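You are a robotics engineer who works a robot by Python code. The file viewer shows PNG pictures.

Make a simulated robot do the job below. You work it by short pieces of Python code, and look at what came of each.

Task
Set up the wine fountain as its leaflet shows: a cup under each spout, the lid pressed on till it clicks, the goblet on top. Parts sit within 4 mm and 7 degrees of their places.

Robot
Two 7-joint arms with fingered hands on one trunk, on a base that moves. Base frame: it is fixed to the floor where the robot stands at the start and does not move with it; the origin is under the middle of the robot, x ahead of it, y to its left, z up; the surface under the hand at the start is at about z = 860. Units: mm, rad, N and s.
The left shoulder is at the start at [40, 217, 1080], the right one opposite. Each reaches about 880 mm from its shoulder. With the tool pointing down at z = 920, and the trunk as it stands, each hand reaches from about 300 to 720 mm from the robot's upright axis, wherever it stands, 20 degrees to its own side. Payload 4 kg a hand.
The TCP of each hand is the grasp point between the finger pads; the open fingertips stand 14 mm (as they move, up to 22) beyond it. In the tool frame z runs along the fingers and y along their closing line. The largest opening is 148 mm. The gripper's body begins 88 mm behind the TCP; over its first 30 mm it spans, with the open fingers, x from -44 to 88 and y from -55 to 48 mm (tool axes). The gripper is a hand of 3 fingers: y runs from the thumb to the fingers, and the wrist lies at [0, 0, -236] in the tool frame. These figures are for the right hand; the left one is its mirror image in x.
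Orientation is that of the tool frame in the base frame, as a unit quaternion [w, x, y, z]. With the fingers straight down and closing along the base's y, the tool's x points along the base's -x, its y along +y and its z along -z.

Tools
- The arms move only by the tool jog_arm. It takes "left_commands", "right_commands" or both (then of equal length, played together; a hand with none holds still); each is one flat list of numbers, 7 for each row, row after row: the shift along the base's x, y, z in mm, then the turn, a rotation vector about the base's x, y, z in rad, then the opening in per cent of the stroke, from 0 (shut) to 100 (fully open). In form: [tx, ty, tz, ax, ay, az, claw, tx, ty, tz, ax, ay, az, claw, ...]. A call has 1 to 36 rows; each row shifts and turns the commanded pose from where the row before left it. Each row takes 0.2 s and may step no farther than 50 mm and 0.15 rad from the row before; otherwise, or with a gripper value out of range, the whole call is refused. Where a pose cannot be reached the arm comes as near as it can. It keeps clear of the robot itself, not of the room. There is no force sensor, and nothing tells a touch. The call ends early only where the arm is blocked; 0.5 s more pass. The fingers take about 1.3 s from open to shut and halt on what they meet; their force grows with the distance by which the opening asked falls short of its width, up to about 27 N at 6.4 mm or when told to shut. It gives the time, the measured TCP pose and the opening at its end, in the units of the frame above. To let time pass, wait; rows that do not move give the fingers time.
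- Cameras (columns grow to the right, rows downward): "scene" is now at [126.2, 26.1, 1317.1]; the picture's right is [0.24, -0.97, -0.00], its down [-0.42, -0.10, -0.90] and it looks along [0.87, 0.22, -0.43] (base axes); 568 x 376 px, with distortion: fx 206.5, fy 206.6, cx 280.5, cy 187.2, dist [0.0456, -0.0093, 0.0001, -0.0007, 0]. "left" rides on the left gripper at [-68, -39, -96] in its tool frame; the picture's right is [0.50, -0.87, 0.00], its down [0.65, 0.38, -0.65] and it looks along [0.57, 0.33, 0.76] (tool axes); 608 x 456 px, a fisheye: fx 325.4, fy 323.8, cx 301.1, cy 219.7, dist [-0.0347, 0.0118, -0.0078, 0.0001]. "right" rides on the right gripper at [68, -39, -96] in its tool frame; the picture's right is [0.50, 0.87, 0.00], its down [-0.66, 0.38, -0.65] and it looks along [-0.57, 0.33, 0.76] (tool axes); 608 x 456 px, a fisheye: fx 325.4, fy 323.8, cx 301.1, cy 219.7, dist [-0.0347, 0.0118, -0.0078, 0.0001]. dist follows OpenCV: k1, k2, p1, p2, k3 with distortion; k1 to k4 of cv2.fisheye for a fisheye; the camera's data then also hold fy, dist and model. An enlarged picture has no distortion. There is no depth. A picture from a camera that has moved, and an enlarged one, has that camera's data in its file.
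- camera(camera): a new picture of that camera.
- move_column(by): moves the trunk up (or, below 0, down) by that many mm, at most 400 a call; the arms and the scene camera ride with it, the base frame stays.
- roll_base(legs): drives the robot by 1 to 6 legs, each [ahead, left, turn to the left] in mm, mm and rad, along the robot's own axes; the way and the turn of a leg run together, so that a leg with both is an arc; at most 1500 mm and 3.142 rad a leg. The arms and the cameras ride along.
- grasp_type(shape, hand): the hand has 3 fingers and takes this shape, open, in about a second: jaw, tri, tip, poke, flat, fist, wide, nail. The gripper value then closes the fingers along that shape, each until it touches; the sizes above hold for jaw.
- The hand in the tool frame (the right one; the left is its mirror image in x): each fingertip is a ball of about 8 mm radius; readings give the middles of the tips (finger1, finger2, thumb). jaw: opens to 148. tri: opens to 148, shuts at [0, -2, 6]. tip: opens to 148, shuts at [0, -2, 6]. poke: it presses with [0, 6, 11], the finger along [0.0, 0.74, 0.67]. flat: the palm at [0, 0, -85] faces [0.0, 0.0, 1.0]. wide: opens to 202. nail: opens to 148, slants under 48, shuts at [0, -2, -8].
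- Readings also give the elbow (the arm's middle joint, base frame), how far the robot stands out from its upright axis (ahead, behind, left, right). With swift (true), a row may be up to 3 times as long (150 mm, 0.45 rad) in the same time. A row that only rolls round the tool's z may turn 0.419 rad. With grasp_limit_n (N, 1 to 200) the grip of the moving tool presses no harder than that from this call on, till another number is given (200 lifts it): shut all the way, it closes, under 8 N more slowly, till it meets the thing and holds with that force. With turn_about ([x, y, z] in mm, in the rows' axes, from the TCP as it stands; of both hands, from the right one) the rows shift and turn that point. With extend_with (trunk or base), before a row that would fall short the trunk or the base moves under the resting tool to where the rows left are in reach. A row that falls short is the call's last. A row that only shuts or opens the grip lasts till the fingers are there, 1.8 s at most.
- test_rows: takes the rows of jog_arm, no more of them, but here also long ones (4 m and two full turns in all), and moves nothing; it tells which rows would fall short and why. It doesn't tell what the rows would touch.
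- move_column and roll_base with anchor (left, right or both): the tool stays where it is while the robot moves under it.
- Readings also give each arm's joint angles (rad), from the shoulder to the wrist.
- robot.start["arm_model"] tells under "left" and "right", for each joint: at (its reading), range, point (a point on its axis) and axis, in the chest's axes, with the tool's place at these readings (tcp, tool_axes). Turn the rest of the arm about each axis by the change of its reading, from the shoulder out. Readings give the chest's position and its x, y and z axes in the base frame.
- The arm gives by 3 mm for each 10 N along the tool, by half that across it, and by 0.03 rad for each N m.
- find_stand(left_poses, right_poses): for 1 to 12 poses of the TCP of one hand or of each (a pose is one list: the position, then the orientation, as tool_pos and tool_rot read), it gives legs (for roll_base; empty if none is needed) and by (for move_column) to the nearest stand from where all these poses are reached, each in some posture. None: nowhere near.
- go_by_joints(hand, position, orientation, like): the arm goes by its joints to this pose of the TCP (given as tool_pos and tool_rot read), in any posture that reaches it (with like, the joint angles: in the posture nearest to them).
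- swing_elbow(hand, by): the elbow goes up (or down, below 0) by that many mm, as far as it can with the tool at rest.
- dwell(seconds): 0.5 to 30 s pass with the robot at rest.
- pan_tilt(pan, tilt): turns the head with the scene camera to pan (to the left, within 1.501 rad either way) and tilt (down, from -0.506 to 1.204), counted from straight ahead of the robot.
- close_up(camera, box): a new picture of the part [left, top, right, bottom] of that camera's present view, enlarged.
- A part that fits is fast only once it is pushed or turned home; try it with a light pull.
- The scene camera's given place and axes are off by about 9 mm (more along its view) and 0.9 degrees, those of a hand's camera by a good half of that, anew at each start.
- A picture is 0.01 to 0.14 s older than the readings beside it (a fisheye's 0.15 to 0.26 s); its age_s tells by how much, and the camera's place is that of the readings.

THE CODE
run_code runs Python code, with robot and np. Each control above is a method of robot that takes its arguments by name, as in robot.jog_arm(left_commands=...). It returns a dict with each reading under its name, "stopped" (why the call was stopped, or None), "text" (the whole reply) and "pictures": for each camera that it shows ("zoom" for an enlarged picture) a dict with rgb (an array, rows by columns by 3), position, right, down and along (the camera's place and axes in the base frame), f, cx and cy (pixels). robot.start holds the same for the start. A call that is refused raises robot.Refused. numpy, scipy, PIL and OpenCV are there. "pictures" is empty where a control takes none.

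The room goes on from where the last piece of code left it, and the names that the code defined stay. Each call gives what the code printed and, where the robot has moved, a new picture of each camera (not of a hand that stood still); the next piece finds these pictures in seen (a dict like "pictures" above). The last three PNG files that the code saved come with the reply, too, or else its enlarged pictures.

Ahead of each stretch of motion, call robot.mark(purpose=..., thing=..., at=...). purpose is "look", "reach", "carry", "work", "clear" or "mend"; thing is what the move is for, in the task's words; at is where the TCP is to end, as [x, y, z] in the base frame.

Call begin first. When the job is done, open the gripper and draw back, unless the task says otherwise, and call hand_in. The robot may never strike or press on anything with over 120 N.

Request:
begin()

```text
The code runs in /workdir/runs/start0.
clock: 0.0
left_tool_pos: [496.7, 381.8, 1110.9]
left_tool_rot: [0.0, 0.001, 1.0, -0.002]
left_gripper_width: 147.9
left_shape: jaw
left_fingertips: [[-71.5, 41.0, 6.4], [70.9, 41.1, 6.5], [0.4, -82.4, 5.8]]
left_joint angles: [2.325, 0.829, -1.967, 1.3, -2.046, 2.389, -2.037]
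left_elbow: [243.3, 469.1, 1257.3]
right_tool_pos: [433.0, -130.3, 1160.1]
right_tool_rot: [-0.001, 0.0, 1.0, 0.0]
right_gripper_width: 147.9
right_shape: jaw
right_fingertips: [[71.2, 40.4, 5.6], [-71.3, 40.4, 5.9], [0.4, -81.9, 7.3]]
right_joint angles: [2.227, 0.48, -1.524, 1.538, -1.932, 2.466, 1.791]
right_elbow: [307.2, -360.5, 1289.7]
trunk travel left (down, up): [-250.0, 256.0]
robot x, y, heading: [-0.5, -0.6, 0.002]
stands out: [591.0, 276.0, 541.0, 425.0]
chest position: [4.1, 0.4, 1079.5]
chest axes: [[1.0, 0.0, -0.0043], [0.0, 1.0, -0.0009], [0.0043, 0.0009, 1.0]]
head pan, tilt: [0.243, 0.443]
at 0 s; pictures: scene, right, left
```

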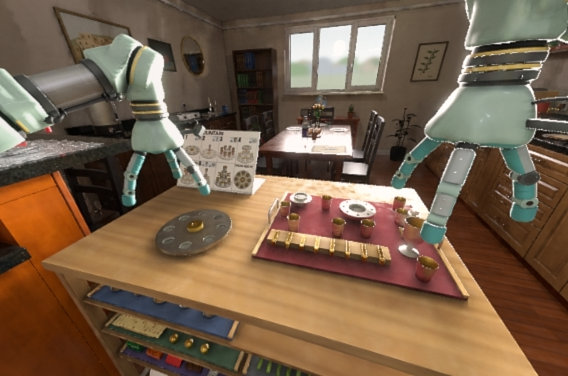

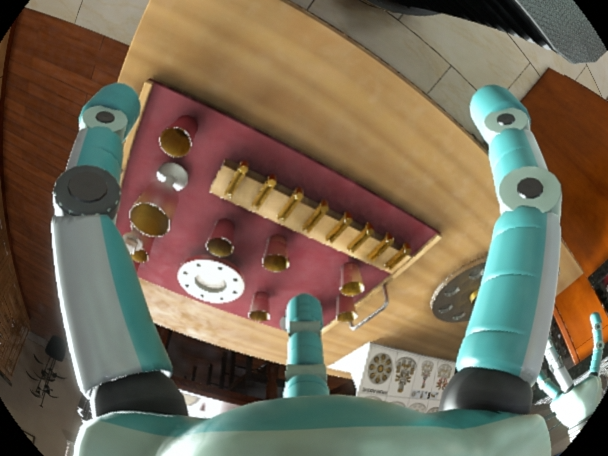

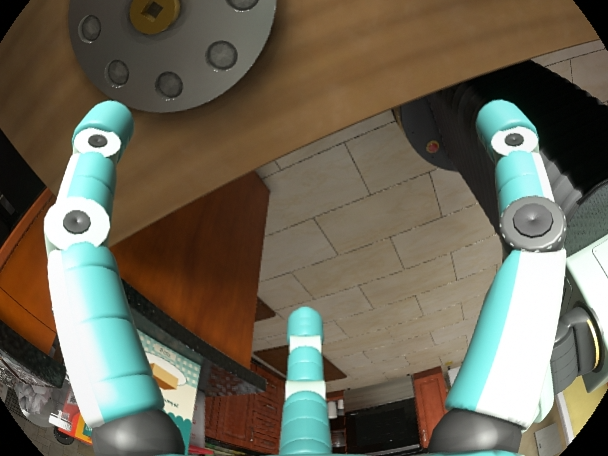

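```python
from PIL import Image
import cv2
print(robot.start.keys())
for k,v in robot.start['pictures'].items():
    print(k,{a:(b if a!='rgb' else b.shape) for a,b in v.items()})
def save(p,name,scale=1):
    im=Image.fromarray(p['rgb'])
    if scale!=1: im=im.resize((int(im.width*scale),int(im.height*scale)),Image.LANCZOS)
    im.save(name)
r=robot.close_up(camera='scene',box=[170,120,275,200]); save(r['pictures']['zoom'],'a.png'); print(r['text'])
r=robot.close_up(camera='scene',box=[245,180,475,310]); save(r['pictures']['zoom'],'b.png')
r=robot.close_up(camera='scene',box=[145,195,245,265]); save(r['pictures']['zoom'],'c.png')
print({a:(b if a!='rgb' else b.shape) for a,b in r['pictures']['zoom'].items()})
print(robot.start['arm_model'])
```

```text
dict_keys(['stopped', 'text', 'clock', 'left_tool_pos', 'left_tool_rot', 'left_gripper_width', 'left_shape', 'left_fingertips', 'left_joint angles', 'left_elbow', 'right_tool_pos', 'right_tool_rot', 'right_gripper_width', 'right_shape', 'right_fingertips', 'right_joint angles', 'right_elbow', 'trunk travel left (down, up)', 'robot x, y, heading', 'stands out', 'chest position', 'chest axes', 'head pan, tilt', 'pictures', 'arm_model'])
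scene {'position': array([ 126.2,   26.1, 1317.1]), 'right': array([ 2.410e-01, -9.705e-01, -2.000e-04]), 'down': array([-0.4202, -0.1042, -0.9014]), 'along': array([ 0.8748,  0.2173, -0.4329]), 'f': 206.5, 'cx': 280.5, 'cy': 187.2, 'fy': 206.6, 'dist': array([ 0.0456, -0.0093,  0.0001, -0.0007,  0.    ]), 'model': 'radial', 'age_s': 0.05, 'rgb': (376, 568, 3)}
right {'position': array([ 365. , -170.3, 1254. ]), 'right': array([-0.4984,  0.8669,  0.0029]), 'down': array([0.6583, 0.3763, 0.6521]), 'along': array([ 0.5642,  0.3268, -0.7582]), 'f': 325.4, 'cx': 301.1, 'cy': 219.7, 'fy': 323.8, 'dist': array([-0.0347,  0.0118, -0.0078,  0.0001]), 'model': 'fisheye', 'age_s': 0.202, 'rgb': (456, 608, 3)}
left {'position': array([ 564.6,  344.3, 1206.2]), 'right': array([-0.4988, -0.8668,  0.0017]), 'down': array([-0.6555,  0.3786,  0.6534]), 'along': array([-0.5669,  0.3247, -0.757 ]), 'f': 325.4, 'cx': 301.1, 'cy': 219.7, 'fy': 323.8, 'dist': array([-0.0347,  0.0118, -0.0078,  0.0001]), 'model': 'fisheye', 'age_s': 0.239, 'rgb': (456, 608, 3)}
4.73 times; it has an f, cx and cy of its own
{'position': array([ 126.2,   26.1, 1317.1]), 'right': array([ 2.410e-01, -9.705e-01, -2.000e-04]), 'down': array([-0.4202, -0.1042, -0.9014]), 'along': array([ 0.8748,  0.2173, -0.4329]), 'f': 1119.2, 'cx': 739.6, 'cy': -41.7, 'age_s': 0.05, 'rgb': (377, 568, 3)}
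{'left': {'at': [2.32408, 0.82868, -1.96768, 1.3001, -2.04553, 2.38866, -2.03628], 'range': [[-1.15192, 2.96706], [-0.40143, 2.56563], [-2.56563, 2.56563], [0.03491, 2.51327], [-2.86234, 2.86234], [-2.86234, 2.86234], [-3.00197, 3.00197]], 'point': [[35.4, 145.4, 1.1], [35.4, 215.6, 1.2], [89.2, 296.3, 52.1], [237.5, 465.9, 176.6], [322.4, 456.4, 215.5], [485.4, 380.1, 272.8], [485.9, 380.1, 217.8]], 'axis': [[0.0, -1.0, -0.0009], [-0.6871, -0.0007, 0.7265], [-0.491, -0.7366, -0.4651], [0.4267, 0.2621, -0.8656], [-0.8632, 0.4037, -0.3033], [-0.3927, 0.7733, 0.4978], [-0.0077, -0.0008, 1.0]], 'slides': [False, False, False, False, False, False, False], 'tcp': [487.2, 380.3, 37.1], 'tool_axes': [[-1.0, -0.0003, -0.0077], [-0.0003, 1.0, 0.0008], [0.0077, 0.0008, -1.0]]}, 'right': {'at': [2.22774, 0.48049, -1.52367, 1.53781, -1.93243, 2.4665, 1.79053], 'range': [[-1.15192, 2.96706], [-0.40143, 2.56563], [-2.56563, 2.56563], [0.03491, 2.51327], [-2.86234, 2.86234], [-2.86234, 2.86234], [-3.00197, 3.00197]], 'point': [[35.4, -147.4, 0.8], [35.4, -217.5, 0.8], [112.1, -268.2, 60.4], [301.1, -359.9, 209.2], [353.6, -297.4, 255.4], [421.3, -133.1, 319.5], [421.7, -133.0, 264.5]], 'axis': [[0.0, -1.0, -0.0009], [0.6141, 0.0007, -0.7892], [0.6998, -0.4627, 0.5441], [-0.6306, -0.0425, 0.7749], [0.3584, 0.8697, 0.3393], [-0.1851, 0.8463, -0.4996], [0.0064, 0.0021, -1.0]], 'slides': [False, False, False, False, False, False, False], 'tcp': [422.8, -132.6, 83.8], 'tool_axes': [[-1.0, 0.0006, -0.0064], [0.0006, 1.0, 0.0021], [0.0064, 0.0021, -1.0]]}}
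at 0 s; pictures: a.png, b.png, c.png
```

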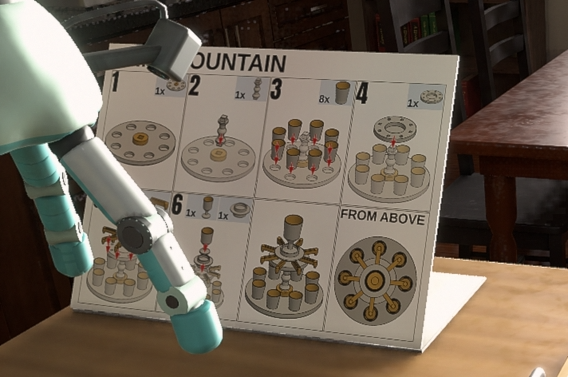

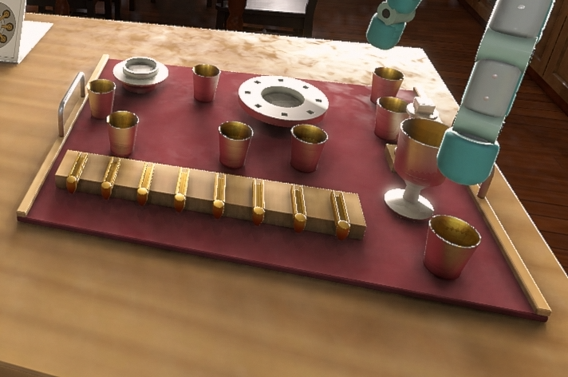

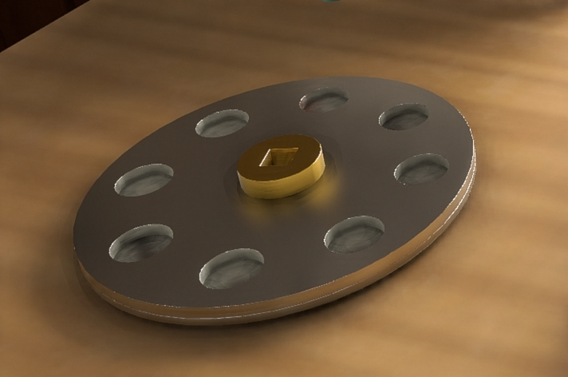

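```python
def zoom(cam,box,name=None,scale=1):
    r=robot.close_up(camera=cam,box=[float(b) for b in box]); p=r['pictures']['zoom']
    if name: save(p,name,scale)
    return p
p=zoom('scene',[176,128,266,188],'a.png',2.2)
p=zoom('right',[350,335,470,425]); 
Image.fromarray(p['rgb']).rotate(180).resize((1216,912),Image.LANCZOS).save('b.png')
p=zoom('scene',[200,150,270,200],'c.png',2.2)
```

```text
at 0 s; pictures: a.png, b.png, c.png
```

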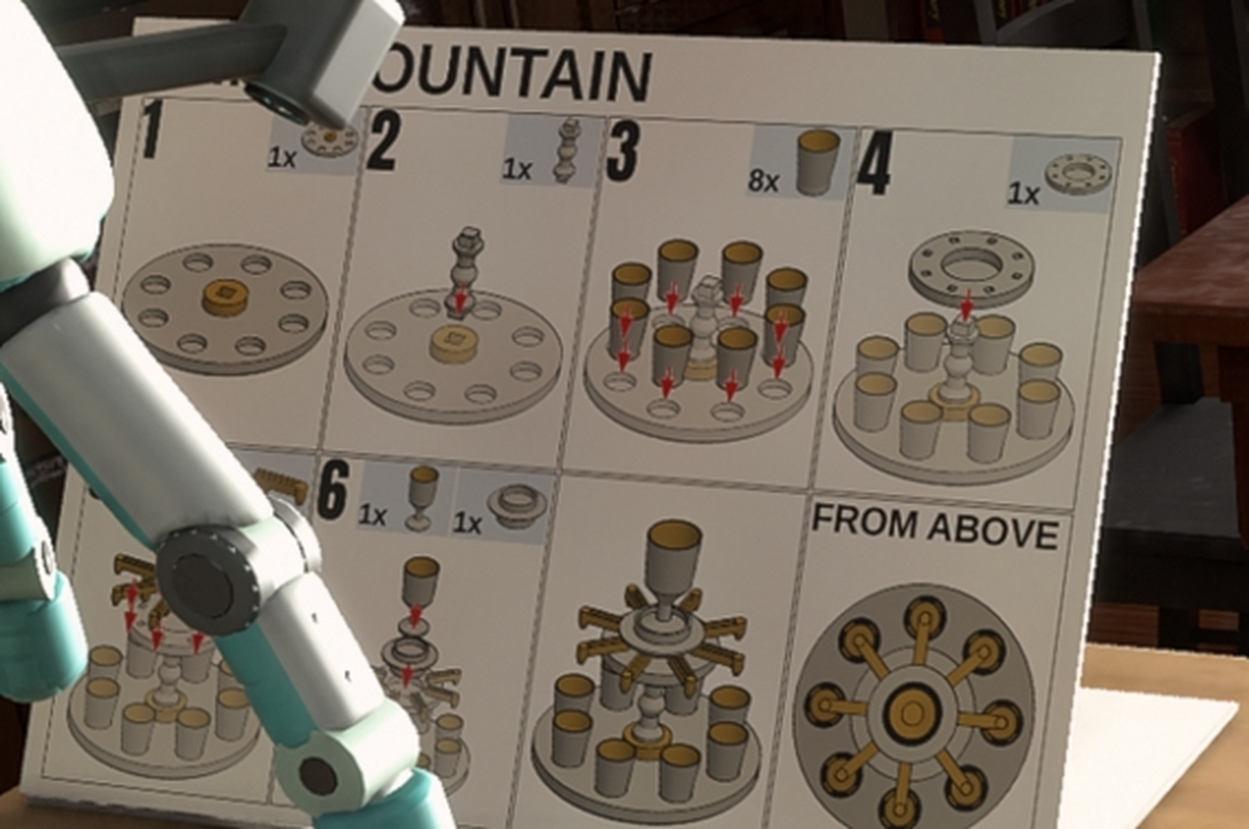

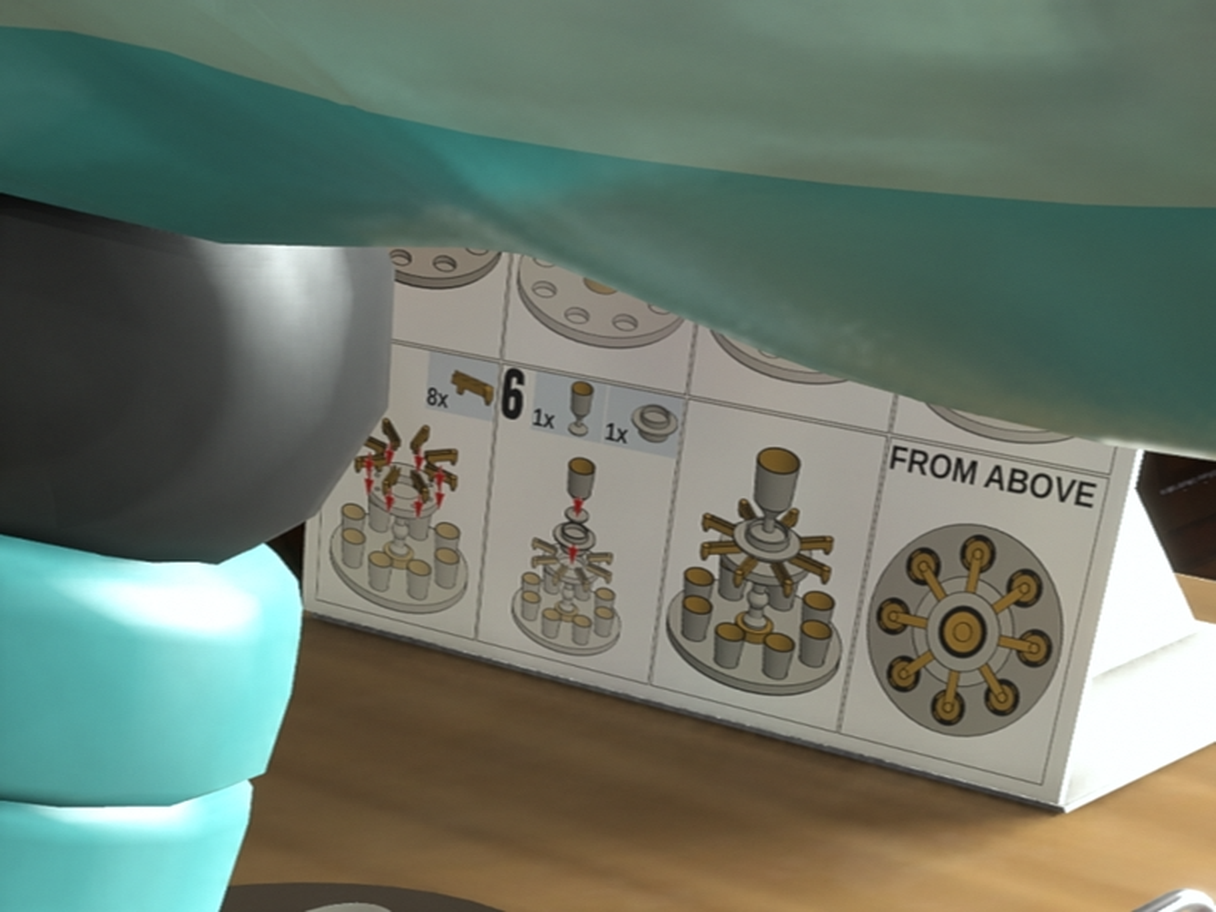

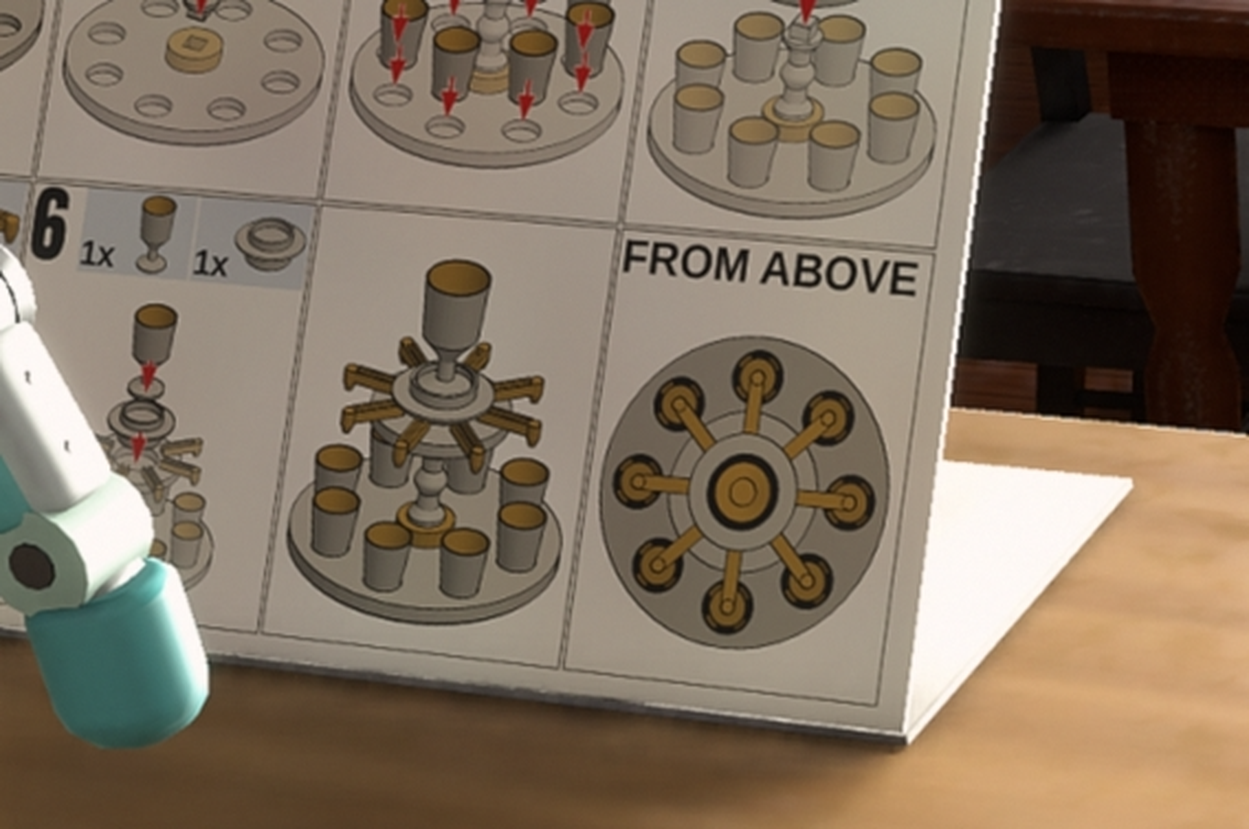

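```python
p=zoom('right',[100,190,220,290],'a.png',2)
p=zoom('right',[190,150,310,240],'b.png',2)
p=zoom('right',[160,235,280,325],'c.png',2)
```

```text
at 0 s; pictures: a.png, b.png, c.png
```

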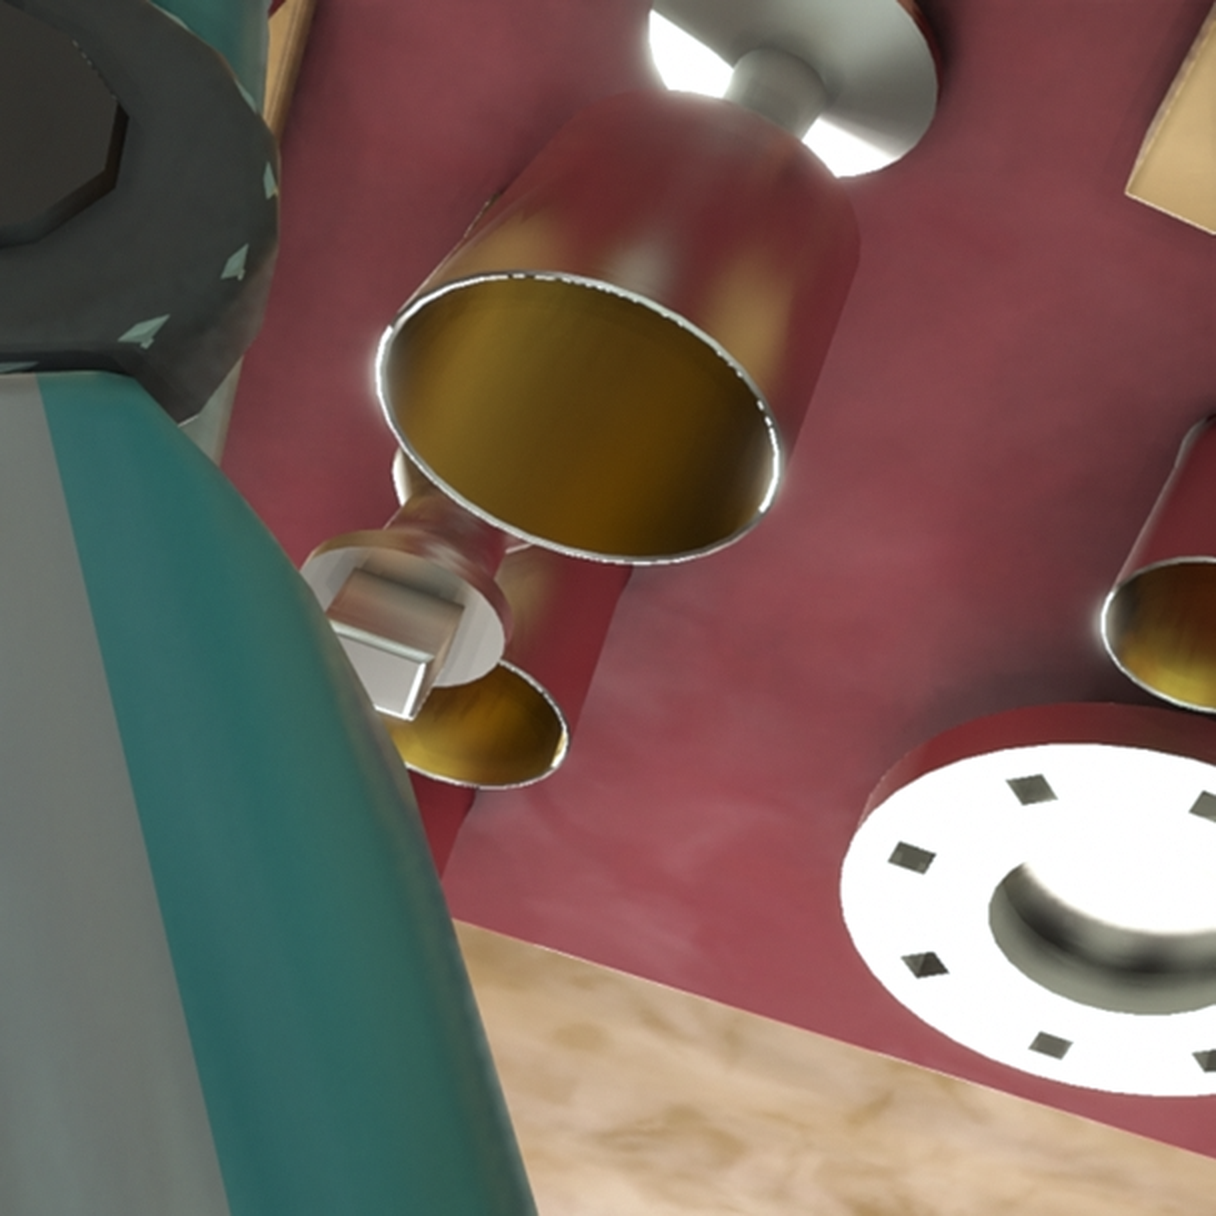

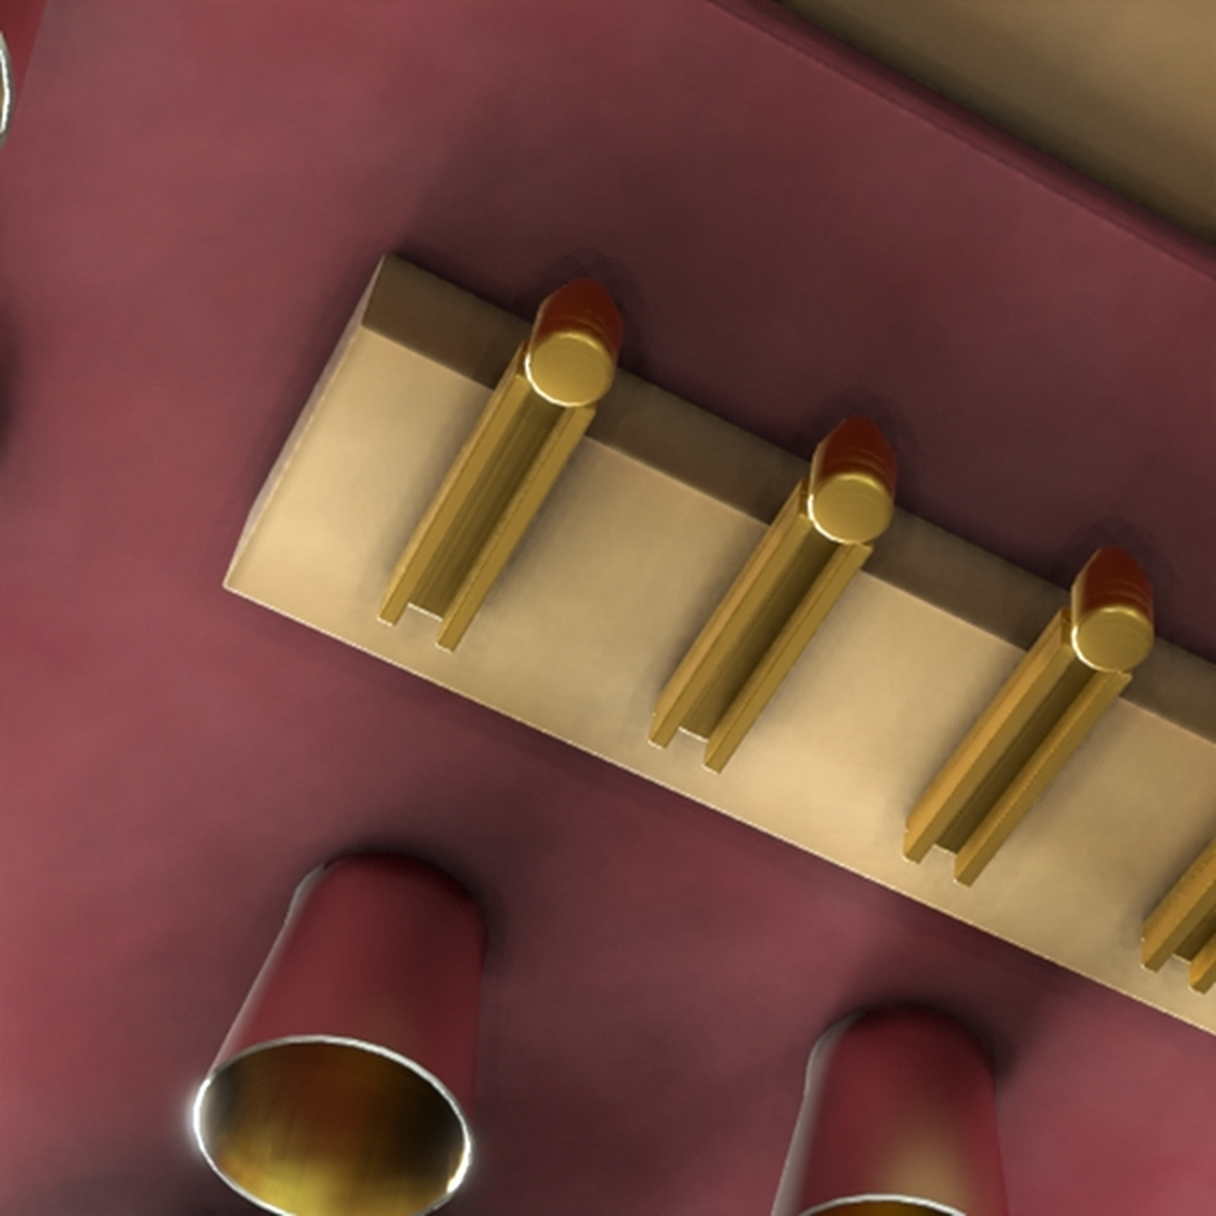

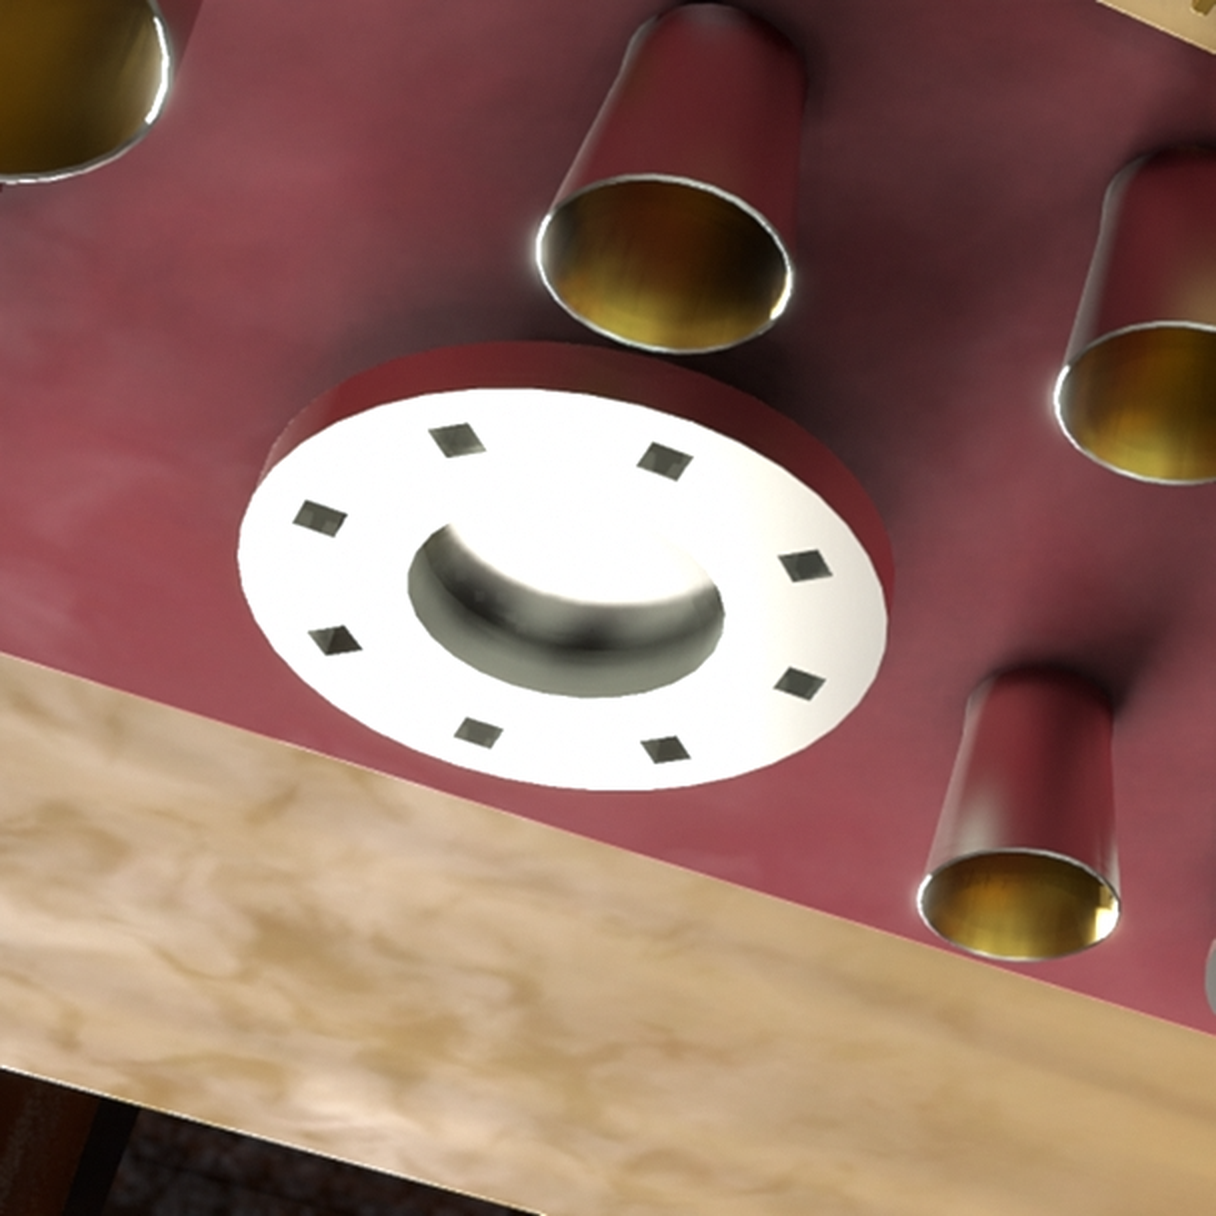

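```python
p=zoom('scene',[260,215,350,275],'a.png',2.2)
p=zoom('scene',[280,182,380,232],'b.png',2.2)
p=zoom('scene',[365,188,455,268],'c.png',2.2)
```

```text
at 0 s; pictures: a.png, b.png, c.png
```

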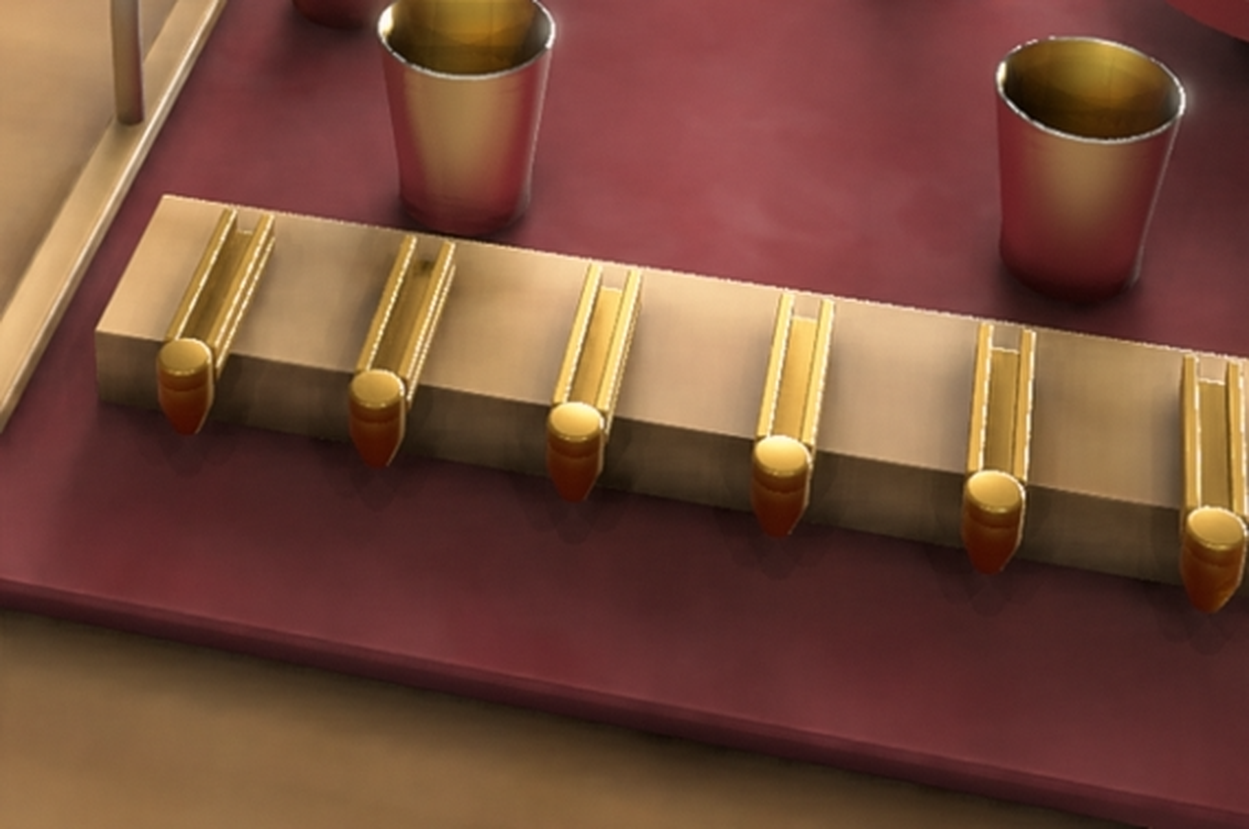

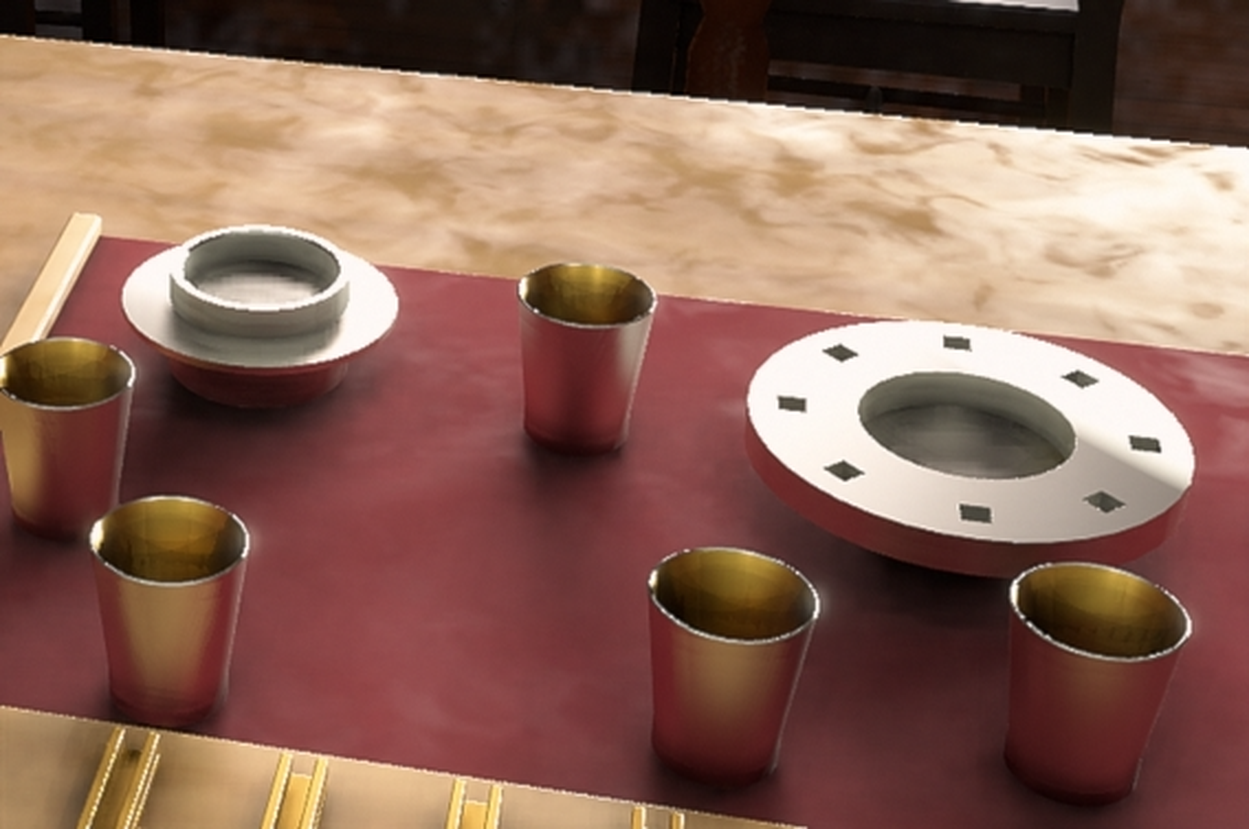

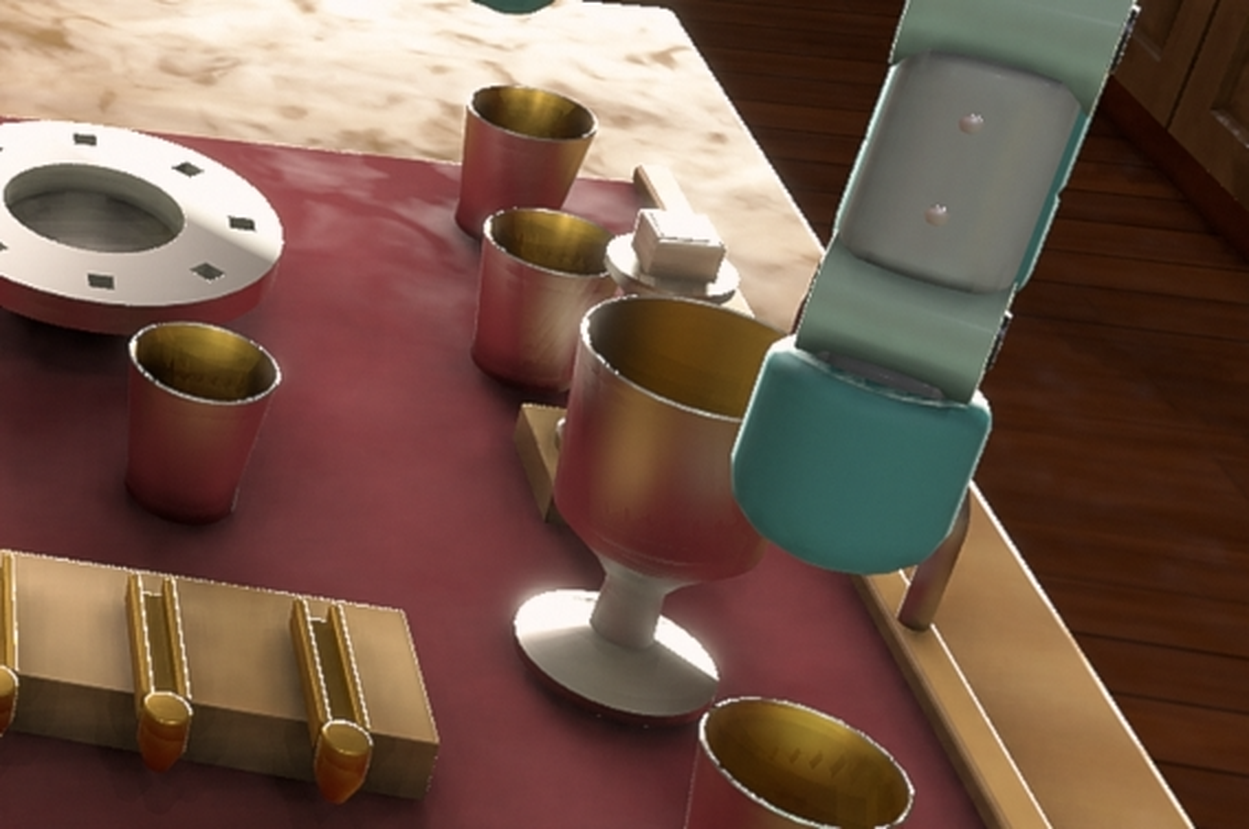

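```python
lib = r'''
import numpy as np, cv2, pickle
from PIL import Image, ImageDraw
from scipy.spatial.transform import Rotation as Rot
from scipy.optimize import least_squares
np.set_printoptions(precision=2,suppress=True,linewidth=160)
def q2R(q): return Rot.from_quat([q[1],q[2],q[3],q[0]]).as_matrix()
def R2q(R):
    q=Rot.from_matrix(R).as_quat(); return [float(q[3]),float(q[0]),float(q[1]),float(q[2])]
def camR(p):
    M=np.array([p['right'],p['down'],p['along']]).T
    U,S,Vt=np.linalg.svd(M); return U@Vt
def Kof(p): return np.array([[p['f'],0,p['cx']],[0,p.get('fy',p['f']),p['cy']],[0,0,1.]])
def cray(p,uv):
    uv=np.array(uv,float).reshape(-1,1,2); m=p.get('model')
    if m=='fisheye': n=cv2.fisheye.undistortPoints(uv,Kof(p),np.array(p['dist'],float)).reshape(-1,2)
    elif m=='radial': n=cv2.undistortPointsIter(uv,Kof(p),np.array(p['dist'],float),None,None,(3,100,1e-9)).reshape(-1,2)
    else: n=(uv.reshape(-1,2)-[p['cx'],p['cy']])/[p['f'],p.get('fy',p['f'])]
    d=np.c_[n,np.ones(len(n))]; return d/np.linalg.norm(d,axis=1)[:,None]
def cproj(p,Xc):
    Xc=np.array(Xc,float).reshape(-1,3); m=p.get('model')
    if m=='fisheye':
        r=np.hypot(Xc[:,0],Xc[:,1]); th=np.arctan2(r,Xc[:,2]); k=p['dist']
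        td=th*(1+k[0]*th**2+k[1]*th**4+k[2]*th**6+k[3]*th**8); n=Xc[:,:2]*(td/np.maximum(r,1e-9))[:,None]
    else:
        n=Xc[:,:2]/Xc[:,2:3]
        if m=='radial':
            k=p['dist']; r2=(n**2).sum(1); x,y=n.T; s=1+k[0]*r2+k[1]*r2**2+k[4]*r2**3
            n=np.c_[x*s+2*k[2]*x*y+k[3]*(r2+2*x*x), y*s+k[2]*(r2+2*y*y)+2*k[3]*x*y]
    return n*[p['f'],p.get('fy',p['f'])]+[p['cx'],p['cy']]
CAL={'scene':np.zeros(6),'left':np.zeros(6),'right':np.zeros(6)}  # rotvec, shift in camera axes
def campose(p,cal=None):
    R=camR(p); C=np.array(p['position'],float)
    c=(cal if cal is not None else CAL).get(p.get('cam'),np.zeros(6))
    return R@Rot.from_rotvec(c[:3]).as_matrix(), C+R@c[3:6]
def ray(p,uv,cal=None):
    R,C=campose(p,cal); return C,cray(p,uv)@R.T
def proj(p,X,cal=None):
    R,C=campose(p,cal); return cproj(p,(np.array(X,float).reshape(-1,3)-C)@R)
def onz(p,uv,z):
    C,d=ray(p,uv); X=C+d*((z-C[2])/d[:,2])[:,None]; return X[0] if len(X)==1 else X
def tri(obs):
    A=np.zeros((3,3));b=np.zeros(3);L=[]
    for p,uv in obs:
        C,d=ray(p,uv); d=d[0]; M=np.eye(3)-np.outer(d,d); A+=M;b+=M@C;L.append((M,C))
    X=np.linalg.solve(A,b); return X,[float(np.linalg.norm(M@(X-C))) for M,C in L]
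'''
open('lib.py','w').write(lib); exec(lib)
P0={k:dict(v,cam=k) for k,v in robot.start['pictures'].items()}
S,Rr,Ll=P0['scene'],P0['right'],P0['left']
for n,a,b in [('ringc',(357,207.5),(210,279)),('cupA',(338.5,221),(275.5,263)),('cupB',(368,222),(220,246)),('cupC',(293,216),(352,289)),('cupD',(327,196.5),(259,316)),('cupE',(427.5,262),(175,141)),('gob',(415,222),(150,219)),('traycorner',(251,256),(440,236)),('trayc2',(468,298),(149,80))]:
    print(n,tri([(S,a),(Rr,b)]))
print('plate',tri([(S,(195.5,224)),(Ll,(154,10))]))
for uv in [(42,261),(262,176),(411,188)]: print(onz(S,uv,860))
for uv in [(112,245),(400,105),(600,42)]: print(onz(Ll,uv,860))
for uv in [(583,272),(400,78),(153,0),(118,82),(140,330),(330,372)]: print(onz(Rr,uv,860))
print('leaflet',onz(S,(178,187),860),onz(S,(251,194),860),onz(S,(266,179),860))
```

```text
ringc (array([813.68, -89.66, 921.42]), [7.191094944047933, 7.1910949440477765])
cupA (array([697.44, -21.59, 935.32]), [2.523362672978107, 2.5233626729780867])
cupB (array([ 698.16, -107.77,  944.45]), [4.105711816434993, 4.105711816434861])
cupC (array([704.36, 125.69, 925.62]), [2.553823773875372, 2.5538237738752882])
cupD (array([850.71,  20.3 , 935.31]), [4.568573471801995, 4.56857347180186])
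cupE (array([ 559.92, -214.43,  951.99]), [0.3545642128847886, 0.35456421288496714])
gob (array([ 643.74, -205.36,  998.75]), [4.801712071006487, 4.801712071006346])
traycorner (array([561.3 , 225.38, 867.3 ]), [2.880895736982536, 2.880895736982461])
trayc2 (array([ 519.89, -280.6 ,  912.41]), [3.905276033593016, 3.9052760335929757])
plate (array([638.03, 466.11, 884.56]), [5.299501879668156, 5.299501879668107])
[413.52 799.33 860.  ]
[1168.79  394.87  860.  ]
[1197.94 -379.59  860.  ]
[419.72 808.3  860.  ]
[400.09 307.22 860.  ]
[382.79 -37.76 860.  ]
[427.35 807.43 860.  ]
[391.42 -10.2  860.  ]
[ 442.59 -330.21  860.  ]
[ 566.83 -339.4   860.  ]
[1234.84 -187.38  860.  ]
[1161.8   393.56  860.  ]
leaflet [927.24 760.17 860.  ] [943.12 374.32 860.  ] [1132.81  359.38  860.  ]
at 0 s; pictures: none, as the robot has not moved
```

```python
lib2 = r'''
LAST={}
def zoom(cam,box,name=None,scale=2):
    r=robot.close_up(camera=cam,box=[float(b) for b in box]); p=dict(r['pictures']['zoom'],cam=cam)
    if name: show(p,name,scale)
    return p
def show(p,name,scale=2,pts=None,lines=None,gamma=1.0):
    a=p['rgb']
    if gamma!=1: a=(255*(a/255.)**gamma).astype(np.uint8)
    im=Image.fromarray(a); im=im.resize((int(round(im.width*scale)),int(round(im.height*scale))),Image.BICUBIC)
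    d=ImageDraw.Draw(im)
    for L in (lines or []):
        uv=(proj(p,L)+.5)*scale-.5; d.line([tuple(x) for x in uv],fill=(0,255,0),width=1)
    if pts is not None:
        for u,v in (proj(p,pts)+.5)*scale-.5:
            d.line([(u-5,v),(u+5,v)],fill=(0,255,255)); d.line([(u,v-5),(u,v+5)],fill=(0,255,255))
    im.save(name)
def us(uv,s=2): return (np.array(uv,float)+.5)/s-.5
def circ(c,r,n=72,R=None):
    t=np.linspace(0,2*np.pi,n+1); X=np.c_[r*np.cos(t),r*np.sin(t),0*t]
    return (X if R is None else X@R.T)+np.array(c,float)
'''
open('lib2.py','w').write(lib2); exec(lib2)
Z={}
Z['s1']=zoom('scene',[245,180,360,275],'a.png')
Z['s2']=zoom('scene',[335,185,475,305],'b.png')
Z['s3']=zoom('scene',[148,200,240,262],'c.png')
print([Z[k]['rgb'].shape for k in Z])
```

```text
[(377, 568, 3), (377, 568, 3), (377, 568, 3)]
at 0 s; pictures: a.png, b.png, c.png
```

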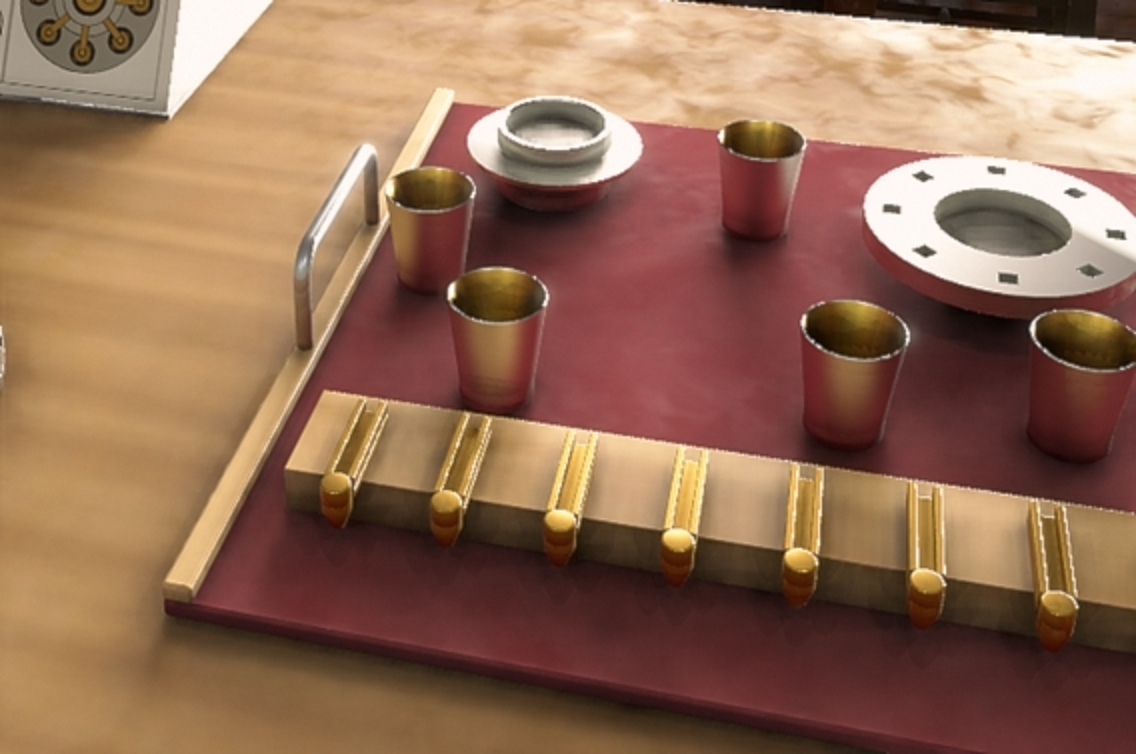

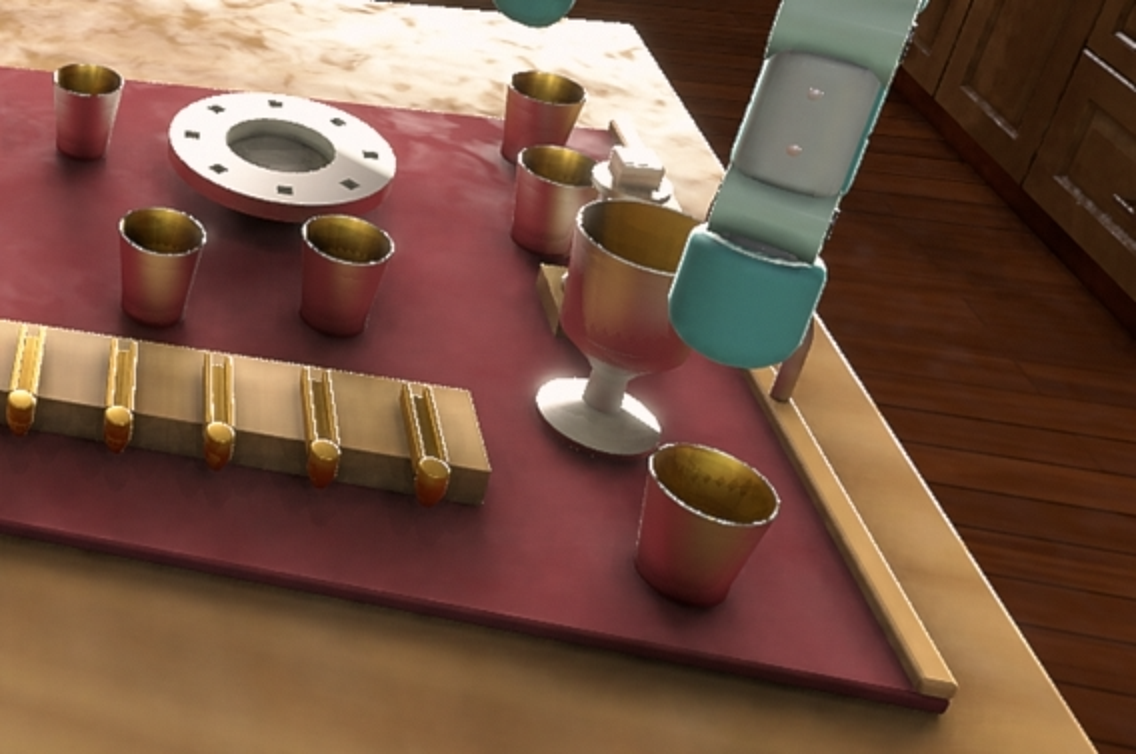

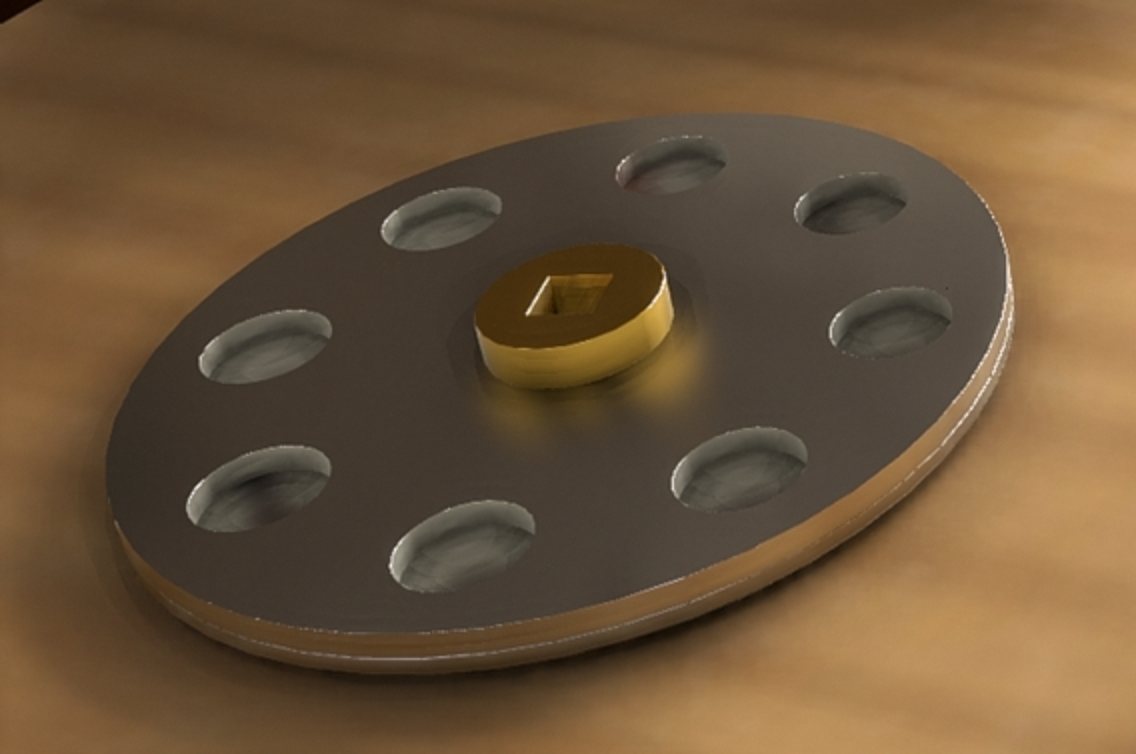

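```python
Z['r1']=zoom('right',[110,70,300,310],'a.png')
Z['r2']=zoom('right',[300,195,500,345],'b.png')
Z['l1']=zoom('left',[60,0,290,120],'c.png')
print([Z[k]['rgb'].shape for k in Z])
```

```text
[(377, 568, 3), (377, 568, 3), (377, 568, 3), (608, 608, 3), (608, 608, 3), (608, 608, 3)]
at 0 s; pictures: a.png, b.png, c.png
```

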